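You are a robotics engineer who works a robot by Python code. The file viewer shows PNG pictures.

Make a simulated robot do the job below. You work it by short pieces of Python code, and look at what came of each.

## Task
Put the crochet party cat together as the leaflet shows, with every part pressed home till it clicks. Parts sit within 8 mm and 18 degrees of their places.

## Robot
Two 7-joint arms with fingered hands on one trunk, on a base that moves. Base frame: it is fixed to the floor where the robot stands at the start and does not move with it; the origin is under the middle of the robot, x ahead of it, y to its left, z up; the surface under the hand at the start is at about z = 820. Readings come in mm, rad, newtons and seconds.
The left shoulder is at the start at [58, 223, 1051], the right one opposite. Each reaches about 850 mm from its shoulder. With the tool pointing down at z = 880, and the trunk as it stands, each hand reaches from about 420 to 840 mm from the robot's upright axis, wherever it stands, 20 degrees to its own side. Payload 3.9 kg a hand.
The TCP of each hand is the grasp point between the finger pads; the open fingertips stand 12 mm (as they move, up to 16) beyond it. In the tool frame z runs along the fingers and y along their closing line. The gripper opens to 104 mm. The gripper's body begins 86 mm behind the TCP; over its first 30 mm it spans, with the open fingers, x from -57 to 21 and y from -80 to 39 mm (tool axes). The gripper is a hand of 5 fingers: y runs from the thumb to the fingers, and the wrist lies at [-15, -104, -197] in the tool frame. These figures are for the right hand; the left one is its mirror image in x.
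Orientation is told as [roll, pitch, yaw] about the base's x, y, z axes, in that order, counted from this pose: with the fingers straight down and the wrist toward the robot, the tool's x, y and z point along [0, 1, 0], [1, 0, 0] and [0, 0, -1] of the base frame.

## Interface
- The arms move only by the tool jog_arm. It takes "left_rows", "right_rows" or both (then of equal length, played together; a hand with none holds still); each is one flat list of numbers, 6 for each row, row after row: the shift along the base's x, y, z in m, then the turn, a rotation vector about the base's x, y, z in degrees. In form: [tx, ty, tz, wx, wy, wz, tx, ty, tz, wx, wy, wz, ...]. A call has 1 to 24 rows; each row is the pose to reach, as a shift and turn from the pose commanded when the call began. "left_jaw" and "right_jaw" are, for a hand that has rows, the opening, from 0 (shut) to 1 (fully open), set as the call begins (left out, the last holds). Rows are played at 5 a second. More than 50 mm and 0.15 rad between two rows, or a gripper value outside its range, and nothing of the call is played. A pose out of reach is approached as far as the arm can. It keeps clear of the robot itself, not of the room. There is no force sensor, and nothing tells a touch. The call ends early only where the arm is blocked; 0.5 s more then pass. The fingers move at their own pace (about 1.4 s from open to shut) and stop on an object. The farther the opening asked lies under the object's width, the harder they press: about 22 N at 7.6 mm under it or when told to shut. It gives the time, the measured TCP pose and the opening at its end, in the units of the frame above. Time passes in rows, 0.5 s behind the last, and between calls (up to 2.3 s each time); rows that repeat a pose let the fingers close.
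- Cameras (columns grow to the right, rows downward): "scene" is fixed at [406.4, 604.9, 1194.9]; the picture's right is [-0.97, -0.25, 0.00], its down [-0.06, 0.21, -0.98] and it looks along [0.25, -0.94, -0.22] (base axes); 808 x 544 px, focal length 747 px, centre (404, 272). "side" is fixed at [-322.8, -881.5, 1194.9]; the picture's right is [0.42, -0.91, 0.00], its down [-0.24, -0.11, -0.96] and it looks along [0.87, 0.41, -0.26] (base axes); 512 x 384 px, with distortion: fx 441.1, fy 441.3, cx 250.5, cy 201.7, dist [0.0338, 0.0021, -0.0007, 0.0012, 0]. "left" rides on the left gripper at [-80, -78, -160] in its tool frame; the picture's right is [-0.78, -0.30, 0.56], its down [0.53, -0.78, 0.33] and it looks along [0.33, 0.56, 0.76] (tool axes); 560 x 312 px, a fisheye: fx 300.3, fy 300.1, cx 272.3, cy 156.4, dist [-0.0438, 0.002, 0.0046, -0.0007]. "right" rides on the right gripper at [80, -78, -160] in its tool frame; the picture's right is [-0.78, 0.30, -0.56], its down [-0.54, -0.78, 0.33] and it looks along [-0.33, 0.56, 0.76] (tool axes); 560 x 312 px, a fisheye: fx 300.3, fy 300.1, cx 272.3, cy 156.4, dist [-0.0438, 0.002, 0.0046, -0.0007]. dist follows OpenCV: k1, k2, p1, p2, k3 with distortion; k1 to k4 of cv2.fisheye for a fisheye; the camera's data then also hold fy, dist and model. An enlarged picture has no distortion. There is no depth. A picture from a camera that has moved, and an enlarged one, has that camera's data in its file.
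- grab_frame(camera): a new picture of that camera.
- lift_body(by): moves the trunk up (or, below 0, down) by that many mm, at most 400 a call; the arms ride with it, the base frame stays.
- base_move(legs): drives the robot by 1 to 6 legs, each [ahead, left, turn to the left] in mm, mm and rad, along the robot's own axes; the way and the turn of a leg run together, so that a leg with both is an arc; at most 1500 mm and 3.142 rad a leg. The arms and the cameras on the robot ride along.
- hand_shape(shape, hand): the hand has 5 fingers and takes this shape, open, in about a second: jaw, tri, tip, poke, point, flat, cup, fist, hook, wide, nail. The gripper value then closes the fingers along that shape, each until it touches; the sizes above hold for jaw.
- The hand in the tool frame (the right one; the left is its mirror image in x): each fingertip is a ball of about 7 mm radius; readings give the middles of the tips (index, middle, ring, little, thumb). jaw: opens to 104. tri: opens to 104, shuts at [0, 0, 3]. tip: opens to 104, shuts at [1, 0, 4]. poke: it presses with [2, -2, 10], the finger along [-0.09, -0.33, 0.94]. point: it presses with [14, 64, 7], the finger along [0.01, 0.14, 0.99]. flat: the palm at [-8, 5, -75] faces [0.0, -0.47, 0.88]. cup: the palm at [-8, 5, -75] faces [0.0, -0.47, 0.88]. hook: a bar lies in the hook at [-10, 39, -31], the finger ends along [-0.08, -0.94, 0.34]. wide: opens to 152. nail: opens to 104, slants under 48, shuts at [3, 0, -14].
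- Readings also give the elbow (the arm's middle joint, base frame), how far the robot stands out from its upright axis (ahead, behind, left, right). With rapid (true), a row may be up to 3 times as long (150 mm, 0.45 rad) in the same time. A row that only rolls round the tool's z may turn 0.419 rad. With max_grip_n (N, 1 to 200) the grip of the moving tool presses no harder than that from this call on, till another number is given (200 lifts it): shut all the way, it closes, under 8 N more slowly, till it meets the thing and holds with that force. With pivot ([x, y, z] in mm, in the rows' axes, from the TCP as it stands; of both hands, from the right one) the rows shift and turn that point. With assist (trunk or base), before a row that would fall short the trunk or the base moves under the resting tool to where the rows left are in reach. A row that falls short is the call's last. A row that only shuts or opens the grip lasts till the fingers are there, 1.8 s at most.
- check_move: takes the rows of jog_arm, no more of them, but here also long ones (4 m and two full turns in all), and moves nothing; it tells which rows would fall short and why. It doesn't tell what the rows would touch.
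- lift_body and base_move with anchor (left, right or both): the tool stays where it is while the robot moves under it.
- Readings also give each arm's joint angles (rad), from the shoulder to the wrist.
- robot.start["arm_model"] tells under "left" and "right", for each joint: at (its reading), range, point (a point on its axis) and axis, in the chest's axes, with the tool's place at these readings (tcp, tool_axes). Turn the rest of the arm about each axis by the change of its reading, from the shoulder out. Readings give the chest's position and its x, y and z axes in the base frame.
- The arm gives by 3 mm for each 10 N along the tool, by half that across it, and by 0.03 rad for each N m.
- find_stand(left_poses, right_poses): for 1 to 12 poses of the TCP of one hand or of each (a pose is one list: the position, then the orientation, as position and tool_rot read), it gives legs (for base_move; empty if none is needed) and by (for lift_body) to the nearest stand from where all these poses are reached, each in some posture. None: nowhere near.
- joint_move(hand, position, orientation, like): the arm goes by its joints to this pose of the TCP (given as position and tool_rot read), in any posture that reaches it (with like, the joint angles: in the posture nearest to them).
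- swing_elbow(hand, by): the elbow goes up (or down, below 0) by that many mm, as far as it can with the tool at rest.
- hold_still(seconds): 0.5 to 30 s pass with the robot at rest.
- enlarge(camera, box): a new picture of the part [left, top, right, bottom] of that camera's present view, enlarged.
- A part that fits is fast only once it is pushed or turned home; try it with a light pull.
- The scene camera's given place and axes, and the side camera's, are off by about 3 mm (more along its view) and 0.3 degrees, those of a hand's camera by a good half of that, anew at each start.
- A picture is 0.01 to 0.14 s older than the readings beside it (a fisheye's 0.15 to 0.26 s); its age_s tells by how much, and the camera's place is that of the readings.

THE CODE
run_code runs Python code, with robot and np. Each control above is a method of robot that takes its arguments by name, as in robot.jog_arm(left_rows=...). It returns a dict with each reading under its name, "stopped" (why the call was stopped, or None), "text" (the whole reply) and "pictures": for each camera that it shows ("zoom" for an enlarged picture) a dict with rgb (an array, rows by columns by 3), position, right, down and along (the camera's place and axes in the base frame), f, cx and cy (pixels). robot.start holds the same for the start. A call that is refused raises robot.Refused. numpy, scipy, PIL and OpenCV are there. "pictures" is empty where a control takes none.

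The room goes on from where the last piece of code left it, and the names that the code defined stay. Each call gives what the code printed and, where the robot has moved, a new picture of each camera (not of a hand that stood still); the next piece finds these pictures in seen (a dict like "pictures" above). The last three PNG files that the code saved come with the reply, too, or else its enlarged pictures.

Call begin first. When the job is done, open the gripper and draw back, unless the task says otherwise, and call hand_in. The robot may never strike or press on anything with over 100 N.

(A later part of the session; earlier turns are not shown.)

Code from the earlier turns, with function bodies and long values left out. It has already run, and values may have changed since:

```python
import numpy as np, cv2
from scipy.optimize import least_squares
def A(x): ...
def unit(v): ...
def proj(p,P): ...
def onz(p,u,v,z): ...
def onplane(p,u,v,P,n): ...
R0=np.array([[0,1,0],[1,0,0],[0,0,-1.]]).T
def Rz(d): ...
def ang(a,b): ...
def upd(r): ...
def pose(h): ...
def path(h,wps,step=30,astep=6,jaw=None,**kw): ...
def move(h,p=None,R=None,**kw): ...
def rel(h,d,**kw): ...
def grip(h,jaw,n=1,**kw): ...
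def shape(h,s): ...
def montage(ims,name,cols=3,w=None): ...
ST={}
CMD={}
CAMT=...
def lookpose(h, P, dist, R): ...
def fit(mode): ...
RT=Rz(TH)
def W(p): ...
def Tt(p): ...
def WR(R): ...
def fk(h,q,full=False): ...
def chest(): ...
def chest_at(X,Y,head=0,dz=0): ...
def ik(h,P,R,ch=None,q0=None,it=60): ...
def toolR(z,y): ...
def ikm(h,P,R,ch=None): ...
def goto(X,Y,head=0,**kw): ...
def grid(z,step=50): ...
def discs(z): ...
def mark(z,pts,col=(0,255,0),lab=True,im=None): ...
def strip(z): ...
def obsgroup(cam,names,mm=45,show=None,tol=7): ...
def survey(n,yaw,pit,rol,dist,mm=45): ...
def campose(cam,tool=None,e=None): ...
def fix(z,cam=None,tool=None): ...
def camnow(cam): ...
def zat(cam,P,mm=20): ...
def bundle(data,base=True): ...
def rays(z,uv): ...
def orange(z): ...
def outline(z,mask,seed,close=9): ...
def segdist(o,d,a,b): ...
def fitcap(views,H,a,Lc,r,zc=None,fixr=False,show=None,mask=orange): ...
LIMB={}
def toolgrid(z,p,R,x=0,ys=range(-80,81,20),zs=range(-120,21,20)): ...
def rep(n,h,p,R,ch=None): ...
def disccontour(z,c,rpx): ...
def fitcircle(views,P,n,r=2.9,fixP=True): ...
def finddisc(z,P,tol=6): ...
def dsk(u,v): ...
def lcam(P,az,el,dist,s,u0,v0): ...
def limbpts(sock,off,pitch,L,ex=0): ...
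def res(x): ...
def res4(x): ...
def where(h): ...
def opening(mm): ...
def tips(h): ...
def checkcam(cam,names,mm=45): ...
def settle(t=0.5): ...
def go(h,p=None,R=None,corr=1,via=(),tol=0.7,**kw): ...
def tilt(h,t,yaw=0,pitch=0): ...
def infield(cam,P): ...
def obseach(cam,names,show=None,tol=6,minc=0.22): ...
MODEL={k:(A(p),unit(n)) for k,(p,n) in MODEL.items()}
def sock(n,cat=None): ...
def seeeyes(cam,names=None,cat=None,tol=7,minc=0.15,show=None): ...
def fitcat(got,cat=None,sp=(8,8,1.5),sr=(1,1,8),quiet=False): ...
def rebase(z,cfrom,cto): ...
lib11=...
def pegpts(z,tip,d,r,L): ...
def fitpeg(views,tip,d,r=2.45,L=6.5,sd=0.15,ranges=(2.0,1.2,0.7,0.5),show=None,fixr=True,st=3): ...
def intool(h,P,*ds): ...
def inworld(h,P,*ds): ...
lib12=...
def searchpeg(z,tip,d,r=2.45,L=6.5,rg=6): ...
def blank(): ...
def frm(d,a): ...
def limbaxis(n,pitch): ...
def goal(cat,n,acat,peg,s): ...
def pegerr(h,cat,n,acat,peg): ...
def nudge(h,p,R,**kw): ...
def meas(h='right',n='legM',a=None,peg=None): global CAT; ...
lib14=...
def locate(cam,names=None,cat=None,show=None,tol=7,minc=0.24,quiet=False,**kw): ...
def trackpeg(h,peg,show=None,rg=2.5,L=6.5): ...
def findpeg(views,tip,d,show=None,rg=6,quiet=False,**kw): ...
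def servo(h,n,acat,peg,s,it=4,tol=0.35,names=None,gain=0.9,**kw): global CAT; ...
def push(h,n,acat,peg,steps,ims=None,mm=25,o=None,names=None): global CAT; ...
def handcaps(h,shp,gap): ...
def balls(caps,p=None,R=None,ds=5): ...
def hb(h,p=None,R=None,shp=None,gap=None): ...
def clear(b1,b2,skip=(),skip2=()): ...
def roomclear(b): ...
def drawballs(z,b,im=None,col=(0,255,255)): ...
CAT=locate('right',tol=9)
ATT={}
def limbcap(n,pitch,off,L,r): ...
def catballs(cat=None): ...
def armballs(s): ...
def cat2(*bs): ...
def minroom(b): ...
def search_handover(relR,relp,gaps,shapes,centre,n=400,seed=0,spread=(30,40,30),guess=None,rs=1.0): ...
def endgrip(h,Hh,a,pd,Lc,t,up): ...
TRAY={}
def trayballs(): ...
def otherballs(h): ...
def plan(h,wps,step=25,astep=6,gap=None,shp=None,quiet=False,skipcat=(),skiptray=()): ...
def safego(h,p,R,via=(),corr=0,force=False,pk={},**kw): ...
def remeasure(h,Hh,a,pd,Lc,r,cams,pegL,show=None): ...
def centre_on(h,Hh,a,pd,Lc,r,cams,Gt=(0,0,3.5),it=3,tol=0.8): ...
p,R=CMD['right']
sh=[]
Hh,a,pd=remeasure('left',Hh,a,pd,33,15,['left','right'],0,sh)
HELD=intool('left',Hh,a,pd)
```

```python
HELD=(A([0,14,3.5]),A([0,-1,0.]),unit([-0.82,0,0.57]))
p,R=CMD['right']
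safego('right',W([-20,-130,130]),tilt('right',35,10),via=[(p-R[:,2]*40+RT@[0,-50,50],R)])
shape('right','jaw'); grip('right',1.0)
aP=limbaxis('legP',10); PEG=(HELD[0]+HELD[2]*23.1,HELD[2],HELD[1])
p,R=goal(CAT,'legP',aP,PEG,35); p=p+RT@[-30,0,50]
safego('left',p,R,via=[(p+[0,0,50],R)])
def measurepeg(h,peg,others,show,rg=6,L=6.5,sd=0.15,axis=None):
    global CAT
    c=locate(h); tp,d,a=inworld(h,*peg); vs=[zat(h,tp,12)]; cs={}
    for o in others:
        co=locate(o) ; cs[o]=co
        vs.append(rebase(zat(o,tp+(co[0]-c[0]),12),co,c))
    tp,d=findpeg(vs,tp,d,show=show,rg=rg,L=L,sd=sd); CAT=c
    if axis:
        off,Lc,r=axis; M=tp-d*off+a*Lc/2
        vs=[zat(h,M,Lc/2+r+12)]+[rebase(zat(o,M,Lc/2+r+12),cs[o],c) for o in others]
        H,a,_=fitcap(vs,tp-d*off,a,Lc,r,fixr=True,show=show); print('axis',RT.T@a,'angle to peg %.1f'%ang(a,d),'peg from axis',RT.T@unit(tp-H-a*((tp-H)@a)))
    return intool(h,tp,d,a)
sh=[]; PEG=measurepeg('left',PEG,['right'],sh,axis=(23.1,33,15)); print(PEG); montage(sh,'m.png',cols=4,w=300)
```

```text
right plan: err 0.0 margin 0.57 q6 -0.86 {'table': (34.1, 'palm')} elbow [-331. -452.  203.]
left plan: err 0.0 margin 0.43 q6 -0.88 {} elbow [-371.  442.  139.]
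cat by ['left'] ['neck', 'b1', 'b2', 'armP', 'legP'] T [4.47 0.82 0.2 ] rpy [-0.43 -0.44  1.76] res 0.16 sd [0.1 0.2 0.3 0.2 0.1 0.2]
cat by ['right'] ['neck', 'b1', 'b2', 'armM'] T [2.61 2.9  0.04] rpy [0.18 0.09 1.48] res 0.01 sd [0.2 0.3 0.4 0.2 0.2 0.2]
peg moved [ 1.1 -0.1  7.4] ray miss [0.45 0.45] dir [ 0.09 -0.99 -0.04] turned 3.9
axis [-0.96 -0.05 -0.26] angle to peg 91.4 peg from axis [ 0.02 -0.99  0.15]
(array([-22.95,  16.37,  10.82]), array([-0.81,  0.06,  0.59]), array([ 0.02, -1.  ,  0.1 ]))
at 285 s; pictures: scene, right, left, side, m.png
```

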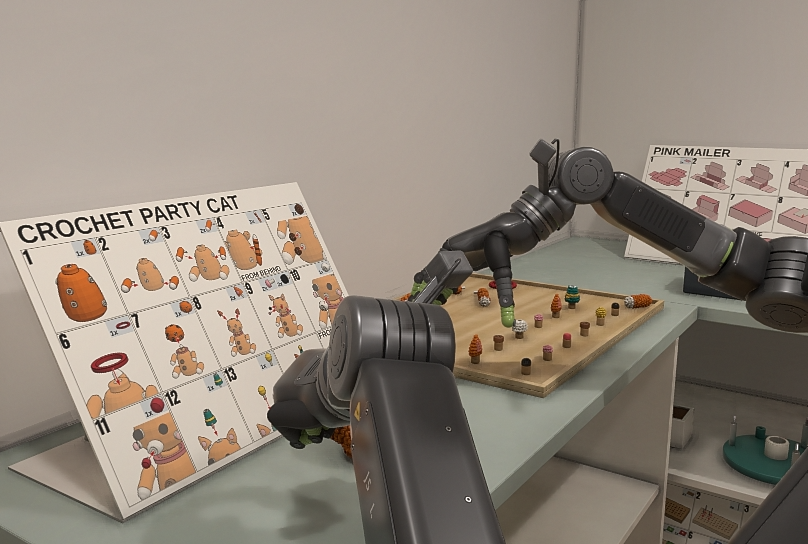

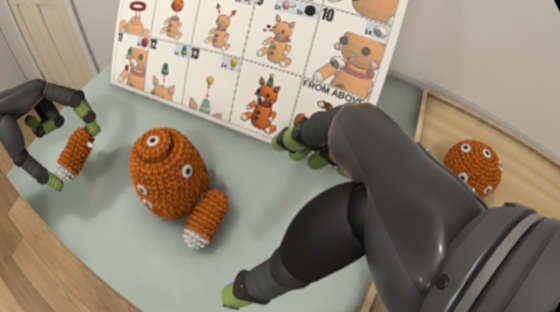

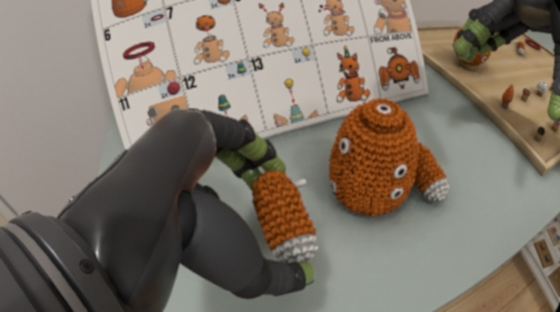

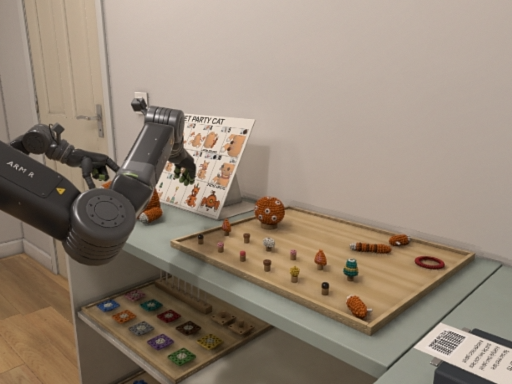

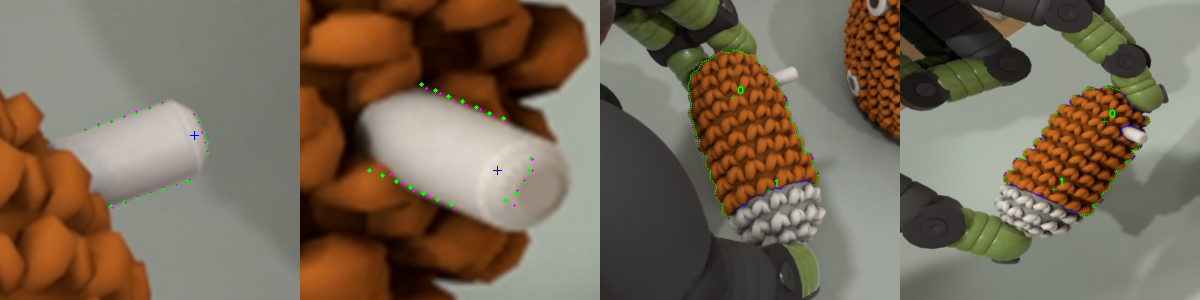

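```python
lib11=lib11.replace("p1=tip+w*(r-0.6); p2=tip-d*0.8+w*r","p1=tip+w*(r-0.9); p2=tip-d*1.3+w*r").replace("np.linspace(1.3,L,7)","np.linspace(1.6,L,7)")
src=lib11[:lib11.index('def intool')]; exec(src); open('lib11.py','w').write(lib11)
lib12=lib12.replace("    Sc=E*(0.1+I)","    O=0\n    for p,m in zip(uv[-5:],n[-5:]): O=O+(sm(wh,p+m*sc*0.9)-sm(wh,p-m*sc*0.9))/5\n    Sc=E*(0.1+I)*(1.3-O)")
exec(lib12[:lib12.index('def findpeg')]); open('lib12.py','w').write(lib12)
lib14=lib14.replace("minc=0.24","minc=0.27").replace("max(e)<0.3","max(e)<0.12"); exec(lib14); open('lib14.py','w').write(lib14)
sh=[]; PEG=measurepeg('left',PEG,['right'],sh,axis=(23.1,33,15)); print(PEG); montage(sh[:2],'m.png',cols=4,w=300)
```

```text
cat by ['left'] ['neck', 'b1', 'b2', 'armP', 'legP'] T [ 4.23  0.87 -0.33] rpy [-0.04  0.01  1.46] res 0.02 sd [0.1 0.2 0.2 0.1 0.1 0.1]
cat by ['right'] ['neck', 'b1', 'b2', 'armM'] T [2.59 2.85 0.02] rpy [0.15 0.11 1.46] res 0.01 sd [0.2 0.2 0.4 0.2 0.2 0.2]
peg moved [ 1.6 -0.7 -2.2] ray miss [0.1 0.1] dir [ 0.1  -0.99 -0.07] turned 1.6
axis [-0.97 -0.06 -0.25] angle to peg 91.6 peg from axis [ 0.05 -1.    0.04]
(array([-22.22,  17.59,  13.2 ]), array([-0.79,  0.07,  0.61]), array([ 0.01, -1.  ,  0.09]))
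at 290 s; pictures: m.png
```

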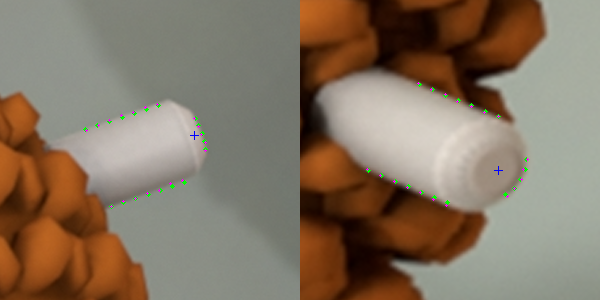

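```python
Rl=pose('left')[1]; dd=unit(PEG[1]+Rl.T@RT@unit([0.05,-1,0.04])); dd=unit(dd-PEG[2]*(dd@PEG[2])); PEG=(PEG[0],dd,PEG[2])
def holdbody(h,t=45,yaw=15,u=54,off=(0,0)):
    global CAT
    s=1 if h=='right' else -1; c=locate(h); cy=np.degrees(np.arctan2(*(RT.T@c[1][:,0])[1::-1]))
    R=tilt(h,t,s*yaw+cy); G=c[0]+[0,0,u]+c[1]@[off[0],-2*s+off[1],0]; p=G-R[:,2]*3-R[:,1]*(-2)
    safego(h,p-R[:,2]*40,R,via=[(p-R[:,2]*85,R)]); safego(h,p,R,step=15)
    grip(h,0.0,n=2,max_grip_n=10); grip(h,0.0,n=5,max_grip_n=200); settle(); where(h)
holdbody('right')
CAT=locate('left'); p,R=goal(CAT,'legP',aP,PEG,18)
safego('left',p,R,step=15)
sh=[]; PEG=trackpeg('left',PEG,sh)
servo('left','legP',aP,PEG,7,it=1); servo('left','legP',aP,PEG,2.5,it=3)
z=zat('left',inworld('left',*PEG)[0],25); P,N=sock('legP')
montage(sh+[cv2.resize(mark(z,proj(z,[P,P+N*5,inworld('left',*PEG)[0]]),lab=False),(400,400))],'m.png')
```

```text
cat by ['right'] ['neck', 'b1', 'b2', 'armM'] T [ 2.58  2.82 -0.19] rpy [0.05 0.17 1.44] res 0.01 sd [0.2 0.2 0.4 0.2 0.2 0.2]
right plan: err 0.0 margin 0.85 q6 -0.93 {'cat': (23.3, 'tht', 'body')} elbow [-293. -363.  151.]
right plan: err 0.0 margin 0.78 q6 -0.92 {'table': (28.8, 'f2t'), 'cat': (10.6, 'tht', 'body')} elbow [-300. -340.  128.]
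right T [ 4.2 -2.5 56.3] gap 77.2 cmd err [-0.9 -1.8  0.4] 0.3 elbow [-308. -323.  109.] q [0.817, 0.321, -0.661, 1.433, 1.145, -1.011, 0.492]
dropped armP
cat by ['left'] ['neck', 'b1', 'b2', 'legP'] T [ 4.44  2.94 -0.16] rpy [0.14 0.11 0.96] res 0.01 sd [0.1 0.2 0.3 0.2 0.2 0.2]
left plan: err 0.0 margin 0.54 q6 -0.93 {'table': (9.1, 'tht'), 'cat': (31.0, 'f0t', 'body')} elbow [-357.  399.  106.]
  peg in hand: sideways 0.79, lengthwise 0.24
dropped armP
cat by ['left'] ['neck', 'b1', 'b2', 'legP'] T [ 5.64  3.41 -0.66] rpy [-0.07  0.28  0.98] res 0.03 sd [0.1 0.2 0.2 0.2 0.2 0.2]
  tip: out 18.46, across -1.09 3.56; tilt 0.3 roll -0.0
dropped armP
  tip: out 7.76, across -0.13 -1.61; tilt 0.4 roll 0.1
dropped armP
cat by ['left'] ['neck', 'b1', 'b2'] T [ 5.47  2.59 -0.07] rpy [-0.1   0.1   1.25] res 0.00 sd [0.1 0.3 0.3 0.4 0.3 0.5]
  tip: out 7.81, across -0.19 -1.63; tilt 0.4 roll 0.1
  tip: out 1.84, across 0.12 0.42; tilt 0.6 roll 0.2
  tip: out 2.28, across -0.79 -0.01; tilt 0.6 roll 0.2
  tip: out 2.82, across -0.24 -0.07; tilt 0.6 roll 0.2
at 309 s; pictures: scene, right, left, side, m.png
```

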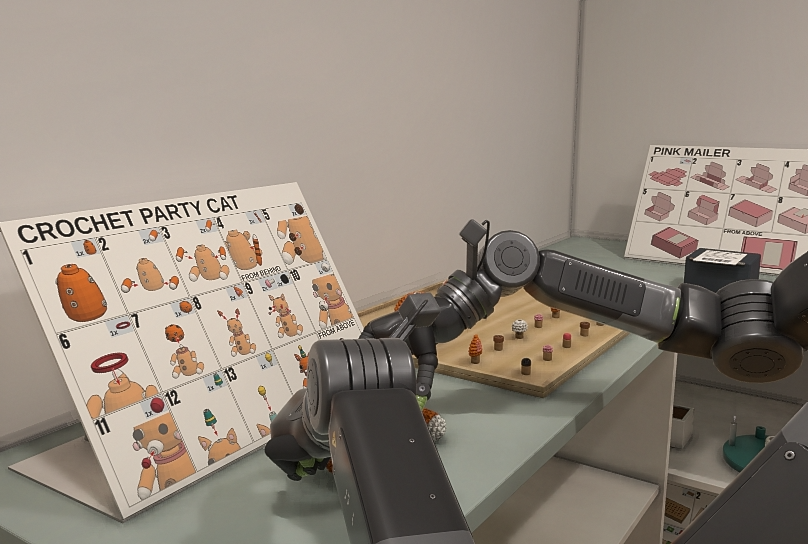

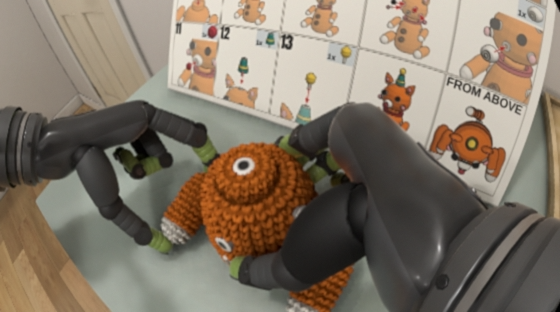

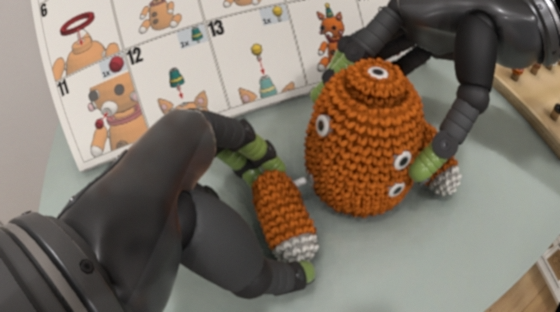

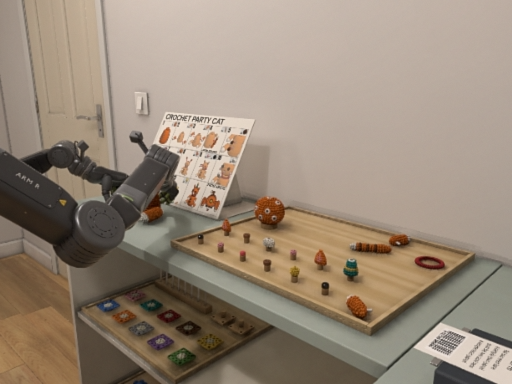

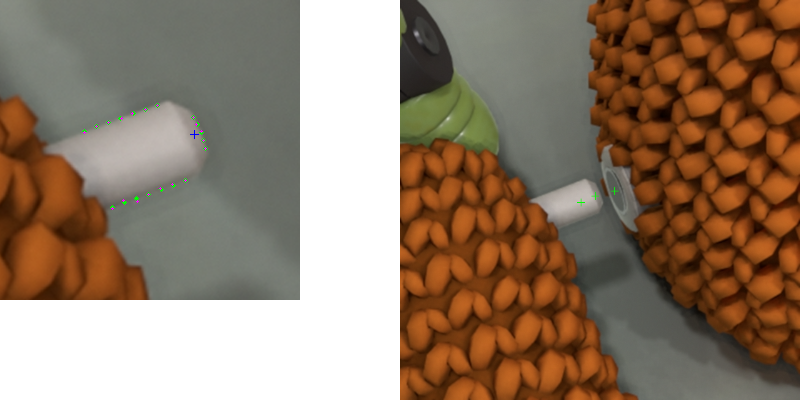

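```python
lib18=r'''
def finddisc(z,P,tol=6,N=None):
    u=proj(z,P); sc=z['f']/np.linalg.norm(P-z['position'])
    g=cv2.GaussianBlur(z['rgb'],(0,0),1.0).astype(np.float32); mn=g.min(2); mx=g.max(2)
    if N is None: N=unit(z['position']-P)
    e1=unit(np.cross(N,[0.3,0.2,0.9])); e2=np.cross(N,e1); th=np.linspace(0,2*np.pi,24,endpoint=False); C=np.outer(np.cos(th),e1)+np.outer(np.sin(th),e2)
    ring=lambda r: proj(z,P+C*r)-u
    k=int(tol*sc); st=max(1,int(sc/6)); ox,oy=np.meshgrid(np.arange(-k,k+1,st),np.arange(-k,k+1,st))
    sm=lambda I,d: cv2.remap(I,(ox+u[0]+d[0]).astype(np.float32),(oy+u[1]+d[1]).astype(np.float32),cv2.INTER_LINEAR)
    wh=np.where(mn>0.6*mx,mn,0).astype(np.float32); dk=(mx+2*(mx-mn)).astype(np.float32)
    Wr=np.sort([sm(wh,d) for d in ring(4.3)],0)[5:].mean(0); Dk=np.sort([sm(dk,d) for d in np.r_[ring(2.1)[::2],ring(1)[::4]]],0)[2:].mean(0)
    Sc=(Wr-Dk)/(Wr+25); Sc[ox**2+oy**2>k*k]=-9; i=np.unravel_index(Sc.argmax(),Sc.shape)
    if Sc[i]<0.1: return None
    c=u+[ox[i],oy[i]]; m=ring(3.25); ts=np.linspace(0.6,1.4,41)
    for it in range(3):
        S_=cv2.remap(mn,(c[0]+m[:,0,None]*ts).astype(np.float32),(c[1]+m[:,1,None]*ts).astype(np.float32),cv2.INTER_LINEAR)
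        hi=np.median(S_[:,-8:]); lo=np.median(S_[:,:6]); t=lo+(hi-lo)*0.68; rows=[];b=[]
        for j in range(24):
            kk=np.argmax(S_[j]>t)
            if kk>0:
                tt=ts[kk-1]+(t-S_[j,kk-1])/(S_[j,kk]-S_[j,kk-1])*0.02; tg=m[(j+1)%24]-m[j-1]; n=unit([tg[1],-tg[0]]); n*=np.sign(n@m[j])
                rows.append([*n,1]); b.append((tt-1)*(m[j]@n))
        if len(b)<15: return None
        rows=A(rows); b=A(b); x=least_squares(lambda x:rows@x-b,np.zeros(3),loss='cauchy',f_scale=0.08*sc).x; c=c+x[:2]
    if np.median(np.abs(rows@x-b))>0.15*sc: return None
    return c
def seeeyes(cam,names=None,cat=None,tol=7,minc=0.15,show=None):
    got=[]; c=camnow(cam)
    for n in names or MODEL:
        if n in USED: continue
        P,N=sock(n,cat)
        if N@unit(c['position']-P)<minc or not infield(cam,P): continue
        z=zat(cam,P,10); k=finddisc(z,P,tol,N)
        if k is not None:
            got.append((n,z,k))
            if show is not None: u=k.round().astype(int); show.append(np.pad(mark(z,[k],lab=False),((80,80),(80,80),(0,0)))[u[1]:u[1]+160,u[0]:u[0]+160])
    return got
USED=globals().get('USED',set())
'''
open('lib18.py','w').write(lib18); exec(lib18); USED.add('legM')
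sh=[]; CAT=locate('left',show=sh,minc=0.15); pegerr('left',CAT,'legP',aP,PEG); montage(sh,'a.png',cols=6)
ims=[]; push('left','legP',aP,PEG,[3,3,3],ims); montage(ims,'m.png',cols=4,w=300)
```

```text
cat by ['left'] ['neck', 'b1', 'b2', 'armP'] T [ 5.2   4.26 -0.  ] rpy [ 0.06 -0.    1.51] res 0.00 sd [0.1 0.2 0.2 0.3 0.2 0.3]
  tip: out 2.72, across -0.28 -0.17; tilt 0.6 roll 0.2
step 3.0 lag 1.3 other 1.6 gap 55.2  tip: out -0.21, across 0.42 -1.42; tilt 0.6 roll 0.2
step 3.0 lag 3.1 other 1.7 gap 55.2  tip: out -2.20, across 0.43 -1.54; tilt 1.1 roll 0.3
step 3.0 lag 1.3 other 1.9 gap 54.0  tip: out -5.74, across 0.14 -1.41; tilt 1.1 roll 0.3
at 312 s; pictures: scene, left, side, a.png, m.png
```

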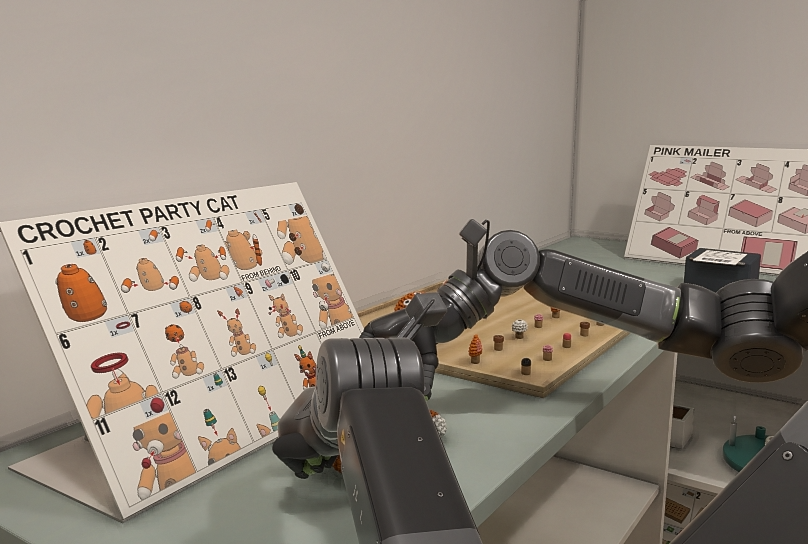

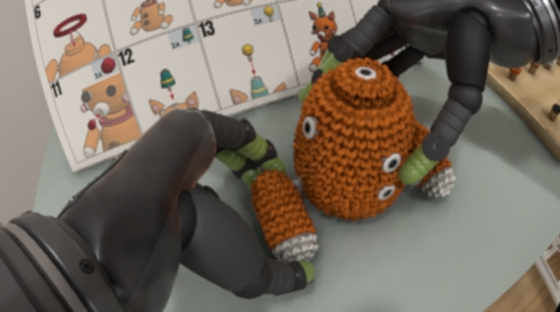

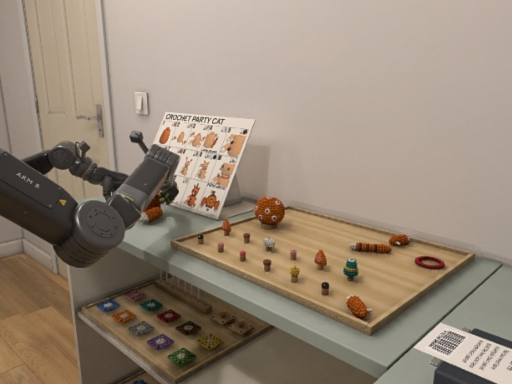

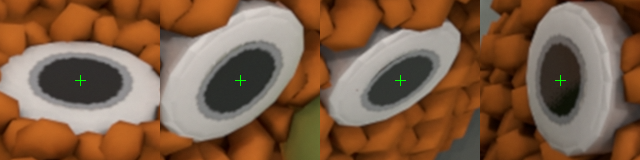

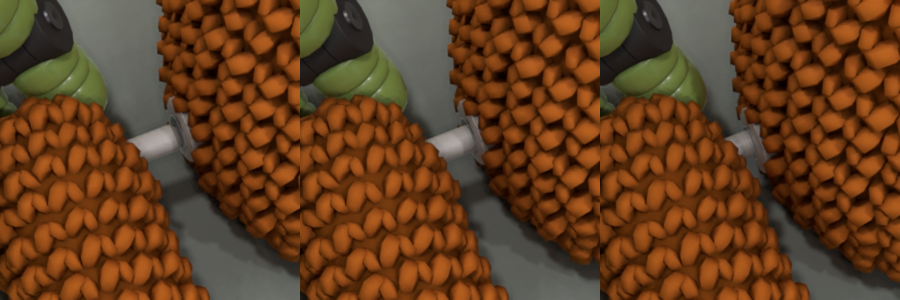

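```python
def push(h,n,acat,peg,steps,ims=None,mm=25,o=None,names=None,lat=0.6,cam=None):
    global CAT
    o=o or ('left' if h=='right' else 'right'); es=[]
    for s in steps:
        P,N=sock(n); t=inworld(h,*peg)[0]; e=(t-P)-N*((t-P)@N); e=e*min(1,1.5/max(1e-6,np.linalg.norm(e)))
        rel(h,-N*s-e*lat,step=4); settle()
        c=locate(h,names,quiet=True)
        if c is not None: CAT=c
        print('step %.1f lag %.1f other %.1f gap %.1f'%(s,(pose(h)[0]-CMD[h][0])@N,-(pose(o)[0]-CMD[o][0])@N,ST[h+'_finger_gap']),end='')
        es.append(pegerr(h,CAT,n,acat,peg))
        if ims is not None: ims.append(zat(cam or h,inworld(h,*peg)[0]+N*6,mm)['rgb'])
    return es
ims=[]; push('left','legP',aP,PEG,[2.5,2.5,2.5,2.5],ims); montage(ims,'m.png',cols=4,w=300)
```

```text
step 2.5 lag 2.5 other 2.0 gap 54.3  tip: out -6.96, across 0.14 -0.92; tilt 0.8 roll 0.4
step 2.5 lag 1.0 other 3.2 gap 54.3  tip: out -8.01, across -0.09 -0.69; tilt 1.0 roll 0.3
step 2.5 lag 2.5 other 3.0 gap 54.3  tip: out -8.94, across -0.43 -0.62; tilt 0.8 roll 0.3
step 2.5 lag 5.3 other 3.2 gap 54.3  tip: out -9.50, across -0.21 0.03; tilt 0.9 roll 0.2
at 316 s; pictures: scene, left, side, m.png
```

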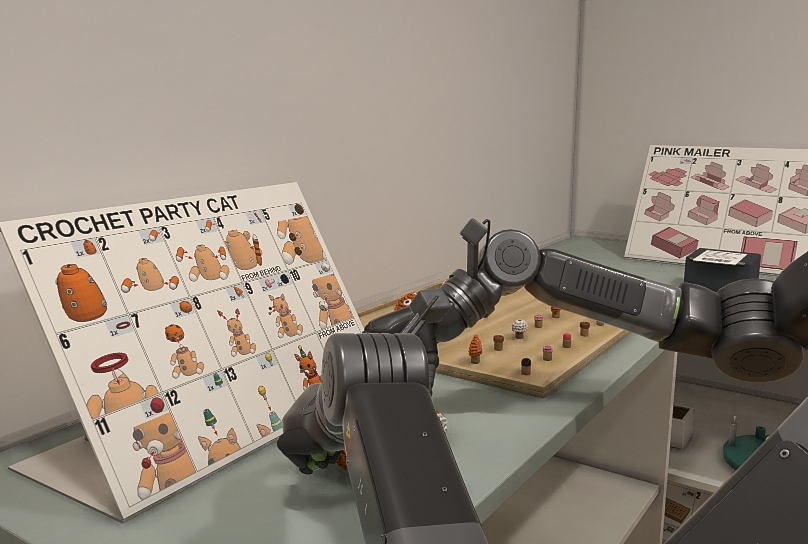

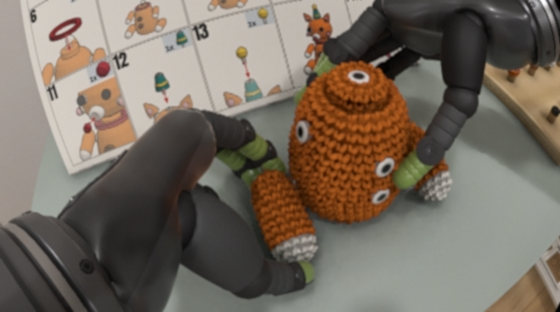

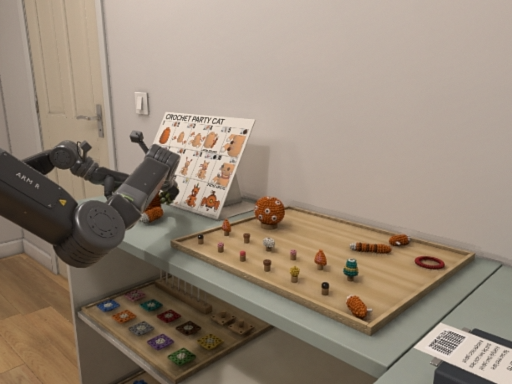

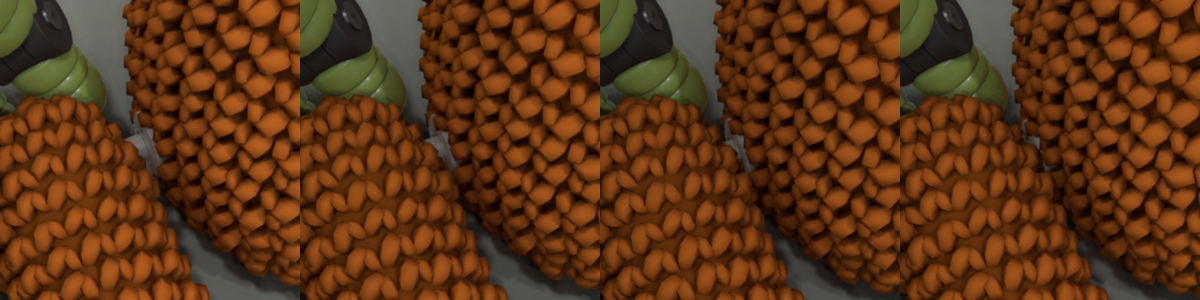

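```python
ims=[]; push('left','legP',aP,PEG,[2,-5,-4,-3,-2],ims,lat=0); montage(ims,'m.png',cols=5,w=280)
```

```text
step 2.0 lag 5.0 other 3.6 gap 55.4  tip: out -9.48, across -0.22 0.07; tilt 1.4 roll 0.3
step -5.0 lag 2.9 other 3.4 gap 55.4  tip: out -9.09, across -0.05 0.13; tilt 1.1 roll 0.2
step -4.0 lag 2.3 other 1.7 gap 55.4  tip: out -8.88, across -0.25 0.66; tilt 0.7 roll 0.2
step -3.0 lag -0.2 other 1.5 gap 55.4  tip: out -8.60, across -0.23 0.69; tilt 1.0 roll 0.1
step -2.0 lag -0.5 other -0.3 gap 55.7  tip: out -8.32, across -0.09 0.88; tilt 1.2 roll -0.0
at 322 s; pictures: scene, right, left, side, m.png
```

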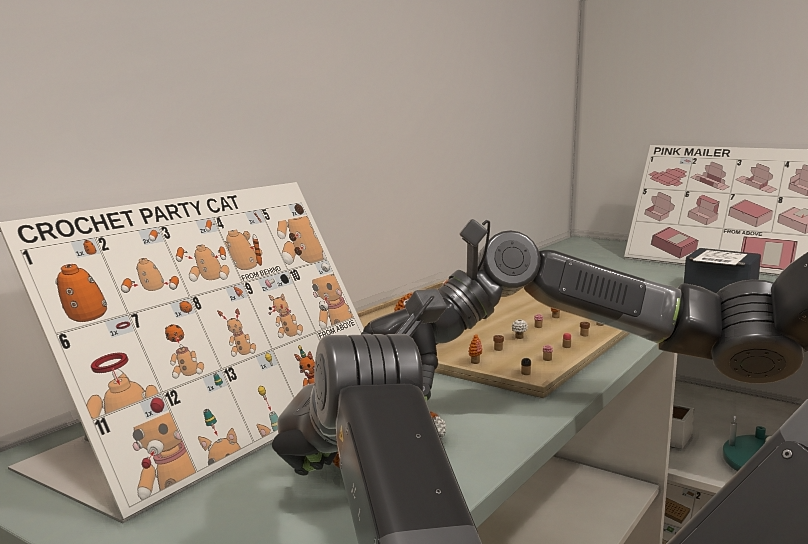

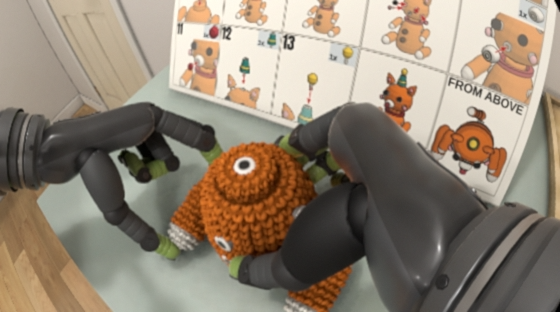

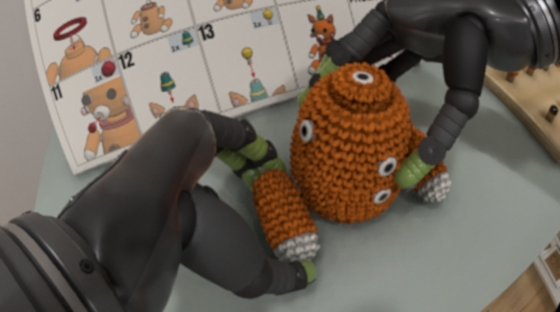

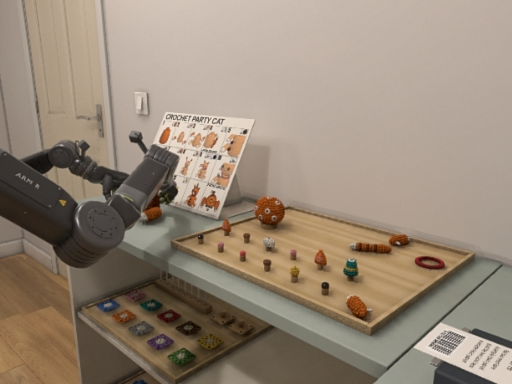

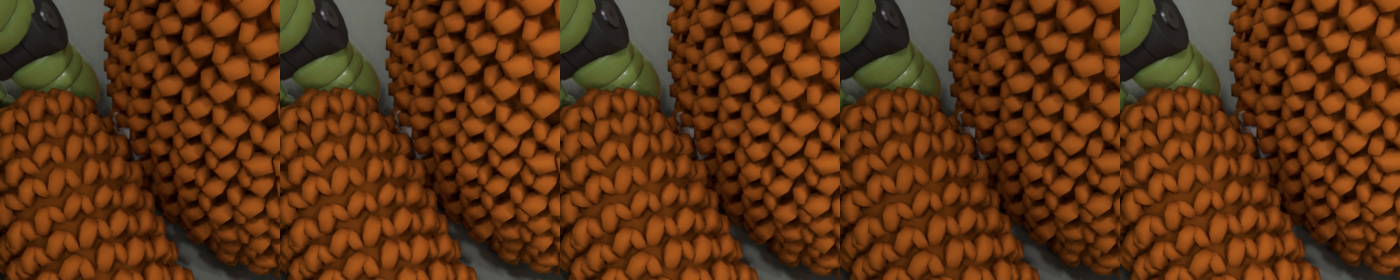

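```python
N=sock('legP')[1]; rel('left',-N*4,step=4); USED.add('legP'); ATT['legP']=limbcap('legP',10,14.7,33,15)
grip('left',opening(85),n=3)
p,R=CMD['left']; path('left',[(p-R[:,2]*30+N*10,R),(p-R[:,2]*60+N*30+[0,0,40],R)],step=15)
def unhold(h,d=90):
    grip(h,1.0,n=4); p,R=CMD[h]; move(h,p-R[:,2]*d,R,step=20)
unhold('right'); settle(); CAT=locate('left')
z=zat('left',CAT[0]+[0,0,45],80); a_=z['rgb']
def park(h,head=0):
    x,y,hd=ST['robot x, y, heading']; s=1 if h=='left' else -1; Q=Rz(np.degrees(hd))
    safego(h,A([x,y,1060])+Q@[480,s*170,0],Q@RT.T@tilt(h,22))
park('left'); park('right')
shape('right','tip'); grip('right',opening(40))
goto(-560,-400,0)
k=LIMB['l4']; a=unit(k['a']*[1,1,0]); G=k['H']+a*17; G[2]=820+19.8
yaw=np.degrees(np.arctan2(*(RT.T@a)[1::-1]))-90; Rg=WR(Rz(yaw)@R0); pg=G-Rg[:,2]*3.5; print(yaw)
del TRAY['l4']
safego('right',pg+[0,0,40],Rg,via=[(pg+[0,0,130],Rg)]); where('right')
z=zat('right',G,45); H,ax,r=fitcap([z],k['H'],a,30,11.7,zc=839.8,fixr=True); print(Tt(H),Tt(k['H']),RT.T@ax)
montage([a_,mark(z,proj(z,[H,H+ax*30,G]))],'m.png')
```

```text
cat by ['left'] ['neck', 'b1', 'b2', 'armP'] T [ 5.2   4.07 -0.78] rpy [ 0.13 -0.01  2.02] res 0.02 sd [0.1 0.3 0.4 0.3 0.2 0.2]
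left plan: err 0.0 margin 0.46 q6 -1.20 {} elbow [-325.  480.  298.]
right plan: err 0.0 margin 0.47 q6 -1.11 {} elbow [-350. -498.  304.]
base at [-565. -398.] -0.3
-41.85207241441469
right plan: err 0.0 margin 0.29 q6 -1.47 {} elbow [-339. -874.  259.]
right T [ -43.2 -711.4   63.5] gap 40.7 cmd err [ 1.1 -0.9  0.2] 0.3 elbow [-347. -858.  200.] q [0.984, 0.846, -0.918, 1.855, 0.55, -1.747, 1.417]
[ -53.92 -724.19   19.8 ] [ -55.72 -723.14   20.32] [0.57 0.82 0.  ]
at 345 s; pictures: scene, right, left, side, m.png
```

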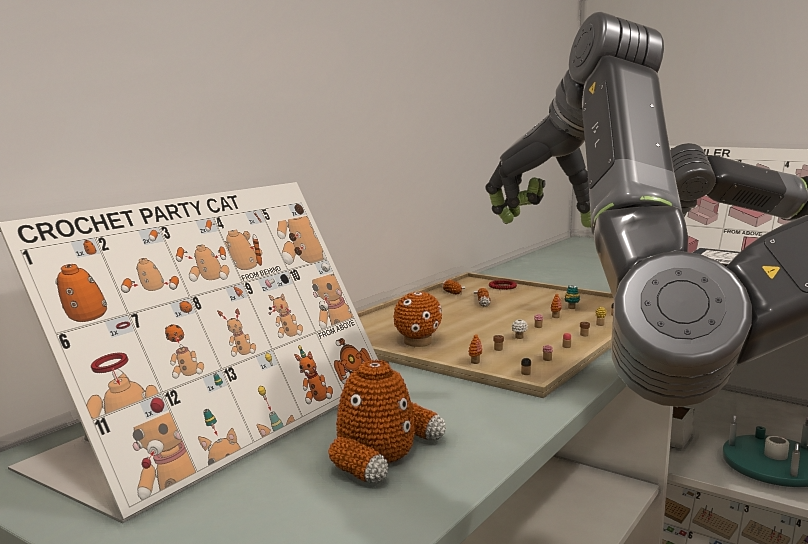

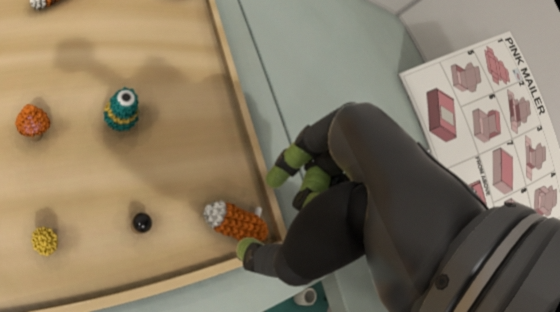

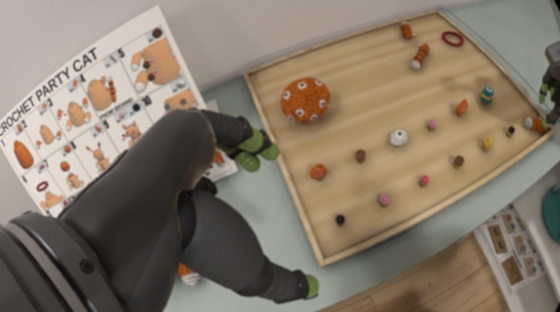

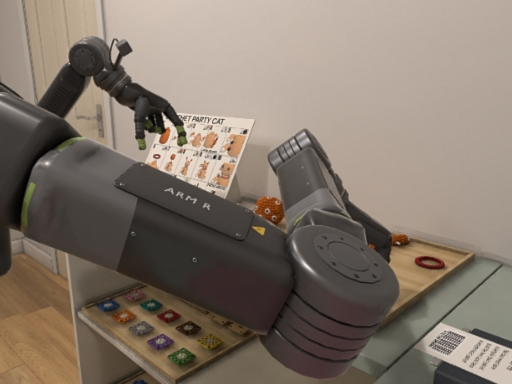

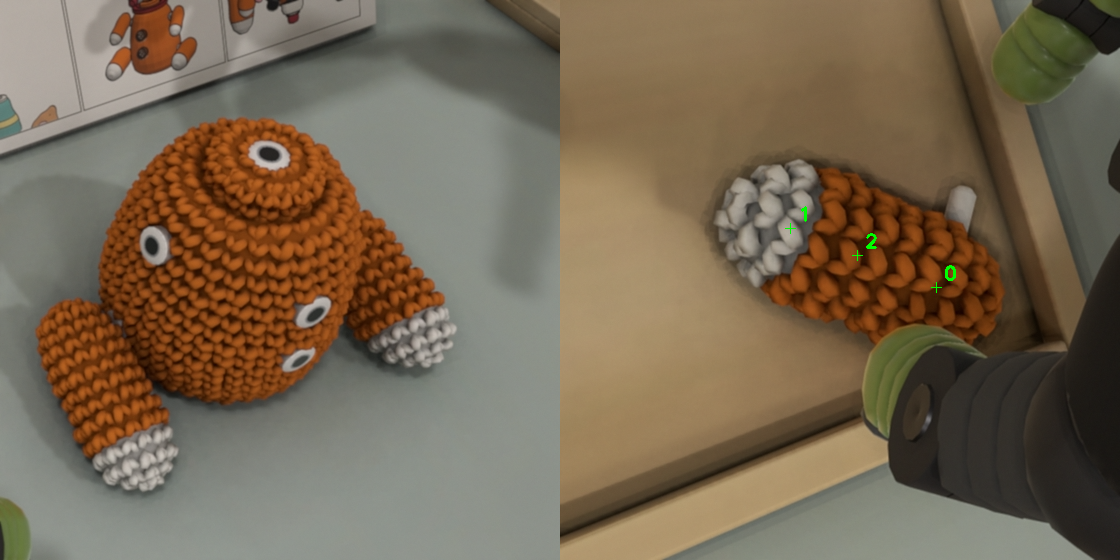

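```python
Sc=camnow('scene'); b0=onz(Sc,684,292,820); b1=onz(Sc,747,300,820); b2=onz(Sc,759,288,820); print(Tt(b0),Tt(b1),Tt(b2),Tt(onplane(Sc,685,258,b0,RT@[0,1,0])))
r=upd(robot.swing_elbow(hand='right',by=50)); settle(); where('right')
a=unit(ax+unit(k['a']*[1,1,0])); G=H+a*16; G[2]=820+19.8
yaw=np.degrees(np.arctan2(*(RT.T@a)[1::-1]))-90; Rg=WR(Rz(yaw)@R0); pg=G-Rg[:,2]*3.5
def place(h,p,R=None,tol=1.0,it=2):
    """short final move: go by the command, then correct half-way by the reading"""
    R=CMD[h][1] if R is None else R; nudge(h,p,R,step=12); settle()
    for i in range(it):
        e=p-pose(h)[0]
        if np.linalg.norm(e)<tol: break
        rel(h,e*0.7); settle()
place('right',pg+[0,0,12],Rg,it=0); z0=zat('right',G,45)
H,_,r=fitcap([z0],H,a,31,11.7,zc=839.8,fixr=True); print(Tt(H))
place('right',pg,Rg,it=1); where('right'); z1=zat('right',G,45)
HELD=intool('right',H,a,unit(np.cross(a,[0,0,1])))
grip('right',0.0,n=3,max_grip_n=15); where('right')
rel('right',[0,0,30],step=10); rel('right',[0,0,70]); settle()
Hh,a,pd=inworld('right',*HELD); z=zat('right',Hh+a*16,45)
montage([z0['rgb'],z1['rgb'],mark(z,proj(z,[Hh,Hh+a*31,Hh+pd*19.5]))],'m.png',w=400)
```

```text
[ -75.35 -911.75    0.  ] [-192.02 -916.58    0.  ] [ -192.22 -1032.6      0.  ] [ -71.87 -911.75   69.3 ]
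right T [ -43.1 -710.5   64. ] gap 40.7 cmd err [ 1.2 -0.   0.7] 0.3 elbow [-338. -872.  246.] q [1.222, 0.925, -1.239, 1.855, 0.693, -1.644, 1.566]
[ -55.3  -723.26   19.8 ]
right T [ -43.7 -711.4   23.6] gap 39.3 cmd err [-0.3 -0.5  0.8] 0.3 elbow [-345. -874.  235.] q [1.147, 0.932, -1.265, 1.834, 0.63, -1.527, 1.539]
right T [ -44.1 -711.3   23.2] gap 17.4 cmd err [-0.8 -0.4  0.4] 0.3 elbow [-345. -874.  235.] q [1.145, 0.932, -1.267, 1.834, 0.628, -1.527, 1.539]
at 356 s; pictures: scene, right, side, m.png
```

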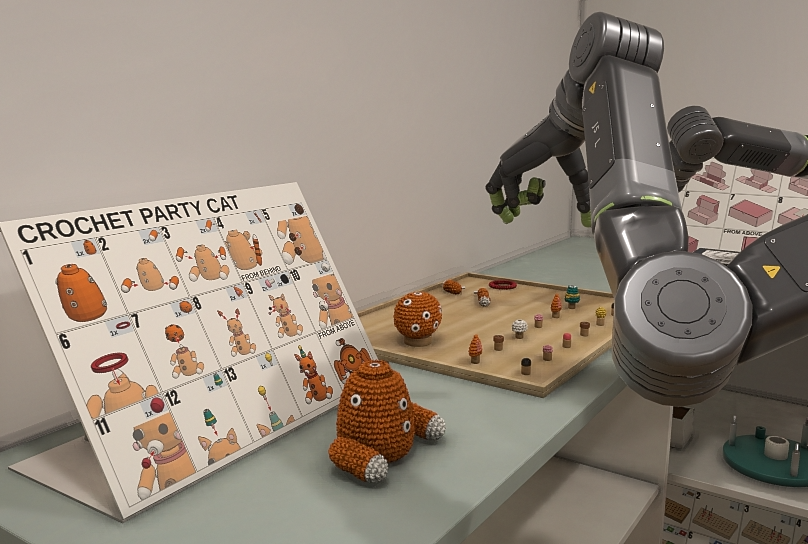

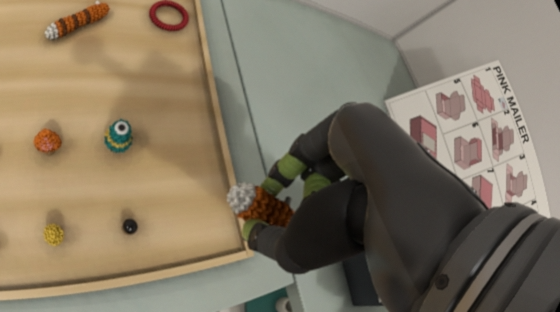

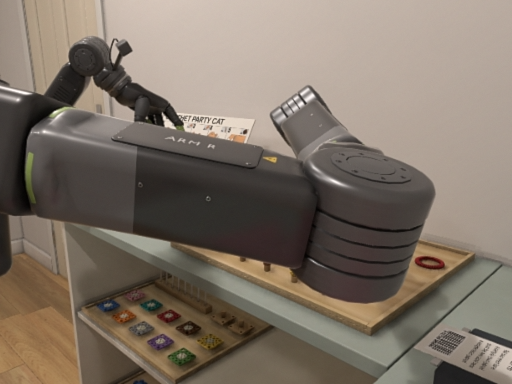

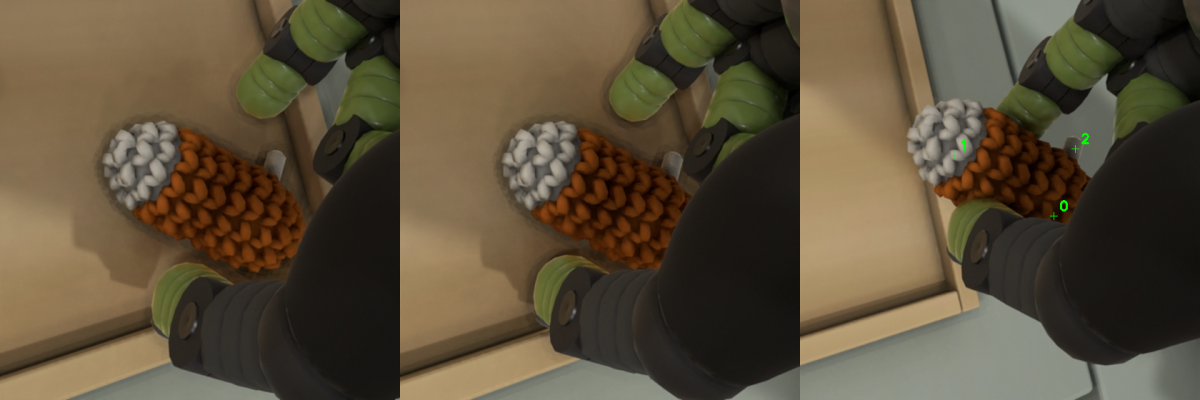

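```python
park('right'); goto(-560,-10,0)
CAT=locate('left',tol=10)
Hh,a,pd=HELD; aA=limbaxis('armP',34)
Rr=tilt('right',45,15); prh=CAT[0]+[0,0,54]-Rr[:,2]*3; bh=hb('right',prh,Rr,'jaw',78)
for t in (30,40,50,60):
    relp,relR=endgrip('left',Hh,a,pd,31,t,-np.cross(pd,a))
    peg=(relR.T@(Hh+pd*19.5-relp),relR.T@pd,relR.T@a); p,R=goal(CAT,'armP',aA,peg,-8.5); s=ikm('left',p,R)
    b=hb('left',p,R,'tri',50); cam=p+R@CAMT['left'][0]
    print(t,[clear(hb('right',np.zeros(3),np.eye(3),'tip',18),hb('left',relp,relR,'tri',g)) for g in (78,50)],'cat',clear(b,catballs()),clear(hb('left',p,R,'tri',72),catballs()),'hand',clear(b,bh),roomclear(b)['table'],'marg %.2f'%s['marg'],Tt(s['elbow']).round(),{n:round(sock(n)[1]@unit(cam-sock(n)[0]),2) for n in ['neck','b1','b2','armP']})
blank()
```

```text
right plan: err 0.0 margin 0.37 q6 -1.28 {} elbow [-354. -892.  314.]
base at [-560.    2.] 0.3
cat by ['left'] ['neck', 'b1', 'b2', 'armP'] T [ 3.45  1.1  -0.19] rpy [0.19 0.1  1.81] res 0.01 sd [0.1 0.3 0.6 0.2 0.2 0.2]
30 [(17.8, 'tht', 'f2'), (17.8, 'tht', 'f2')] cat (1.2, 'f0t', 'body') (6.3, 'f0t', 'body') hand (32.2, 'f0t', 'f0t') (45.8, 'tht') marg 0.56 [-358.  348.   80.] {'neck': np.float64(0.37), 'b1': np.float64(0.91), 'b2': np.float64(0.8), 'armP': np.float64(0.11)}
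40 [(16.3, 'tht', 'f2'), (16.3, 'tht', 'f2')] cat (2.2, 'f0t', 'body') (7.0, 'f0t', 'body') hand (33.6, 'f0t', 'f0t') (45.8, 'tht') marg 0.58 [-367.  371.   87.] {'neck': np.float64(0.4), 'b1': np.float64(0.87), 'b2': np.float64(0.76), 'armP': np.float64(0.26)}
50 [(14.2, 'th', 'f2'), (14.2, 'th', 'f2')] cat (3.3, 'f0t', 'body') (7.9, 'f0t', 'body') hand (34.5, 'f1t', 'f0t') (45.8, 'tht') marg 0.63 [-375.  387.   91.] {'neck': np.float64(0.4), 'b1': np.float64(0.8), 'b2': np.float64(0.7), 'armP': np.float64(0.41)}
60 [(9.0, 'th', 'f2'), (9.0, 'th', 'f2')] cat (4.6, 'f0t', 'body') (9.1, 'f0t', 'body') hand (33.1, 'f1t', 'f0t') (45.8, 'tht') marg 0.71 [-378.  401.   99.] {'neck': np.float64(0.39), 'b1': np.float64(0.73), 'b2': np.float64(0.63), 'armP': np.float64(0.54)}
at 361 s; pictures: scene, right, left, side, z.png
```

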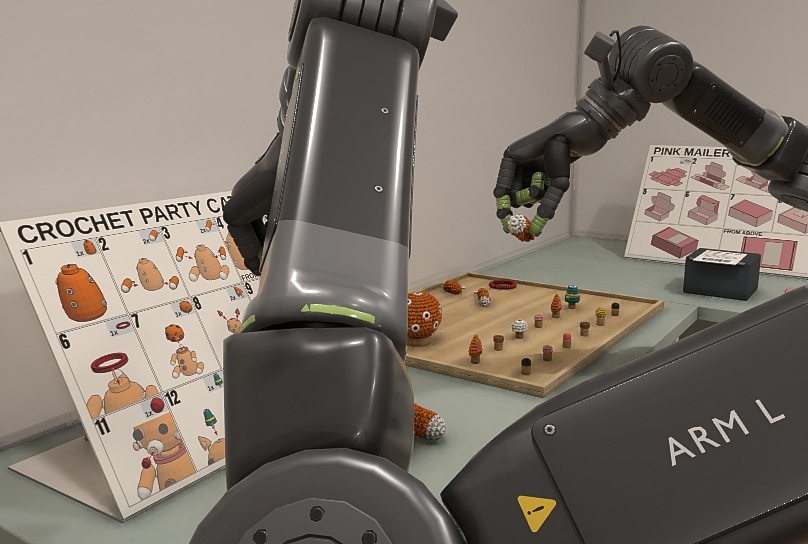

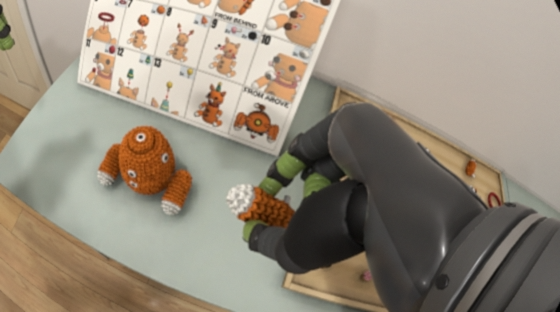

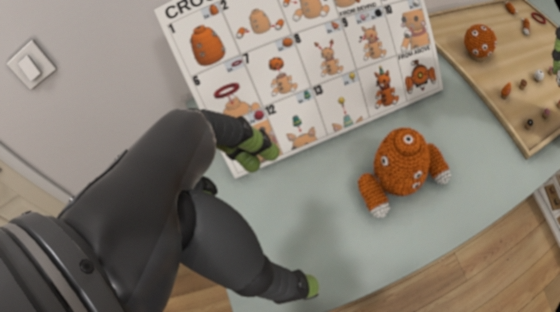

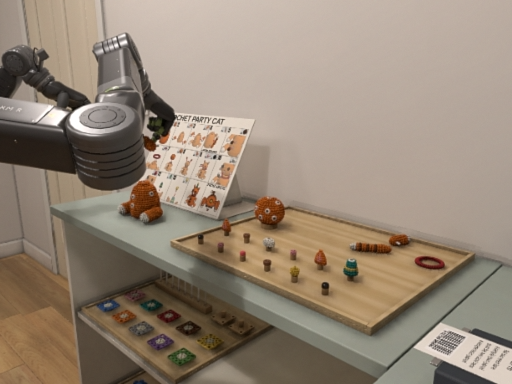

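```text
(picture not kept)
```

```python
TL=55
relp,relR=endgrip('left',Hh,a,pd,31,TL,-np.cross(pd,a))
pr,Rr=search_handover(relR,relp,(18,80),('tip','tri'),[-80,-10,190],guess=WR(toolR([0,1,-.4],[.4,.2,.8])),n=600,rs=0.9)
pl_,Rl=pr+Rr@relp,Rr@relR; print(RT.T@Rl[:,2],RT.T@Rl[:,1])
grip('left',opening(80))
safego('right',pr,Rr,step=25); where('right')
safego('left',pl_-Rl[:,2]*50,Rl); where('left')
Hh,a,pd=inworld('right',*HELD)
vs=[zat(c,Hh+a*16,45) for c in ('left','right','scene')]; print([ang(vs[i]['position']-Hh,vs[j]['position']-Hh) for i,j in ((0,1),(0,2),(1,2))])
montage([mark(z,proj(z,[Hh,Hh+a*31,Hh+pd*19.5])) for z in vs],'m.png',w=450)
```

```text
margin 0.39 clear 46 [-86.  -1. 179.] zR [ 0.28  0.87 -0.42] yR [0.82 0.01 0.57] [(array([ 0.44,  0.56, -0.59,  2.12,  0.54, -0.45,  0.98]), array([-409., -384.,   72.])), (array([ 0.04,  0.02, -0.3 ,  2.03,  1.08, -0.54,  2.23]), array([-522.,  226.,    0.]))]
[ 0.52 -0.49  0.7 ] [ 0.49 -0.5  -0.71]
right plan: err 0.0 margin 0.28 q6 -0.43 {} elbow [-403. -395.   82.]
right T [-87.3   0.8 178.2] gap 18.3 cmd err [-1.2  1.8 -1.3] 0.3 elbow [-389. -417.  108.] q [0.578, 0.691, -0.789, 2.124, 0.234, -0.387, 1.412]
left plan: err 0.0 margin 0.44 q6 -0.38 {} elbow [-547.  285.    5.]
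left T [-113.5   30.1  136.8] gap 80.2 cmd err [ 0.   2.1 -1.7] 0.5 elbow [-552.  283.    4.] q [-0.042, 0.195, -0.351, 2.033, 1.332, -0.387, 2.056]
[np.float64(104.61888703358302), np.float64(37.42942939934669), np.float64(82.38218260051414)]
at 372 s; pictures: scene, right, left, side, m.png
```

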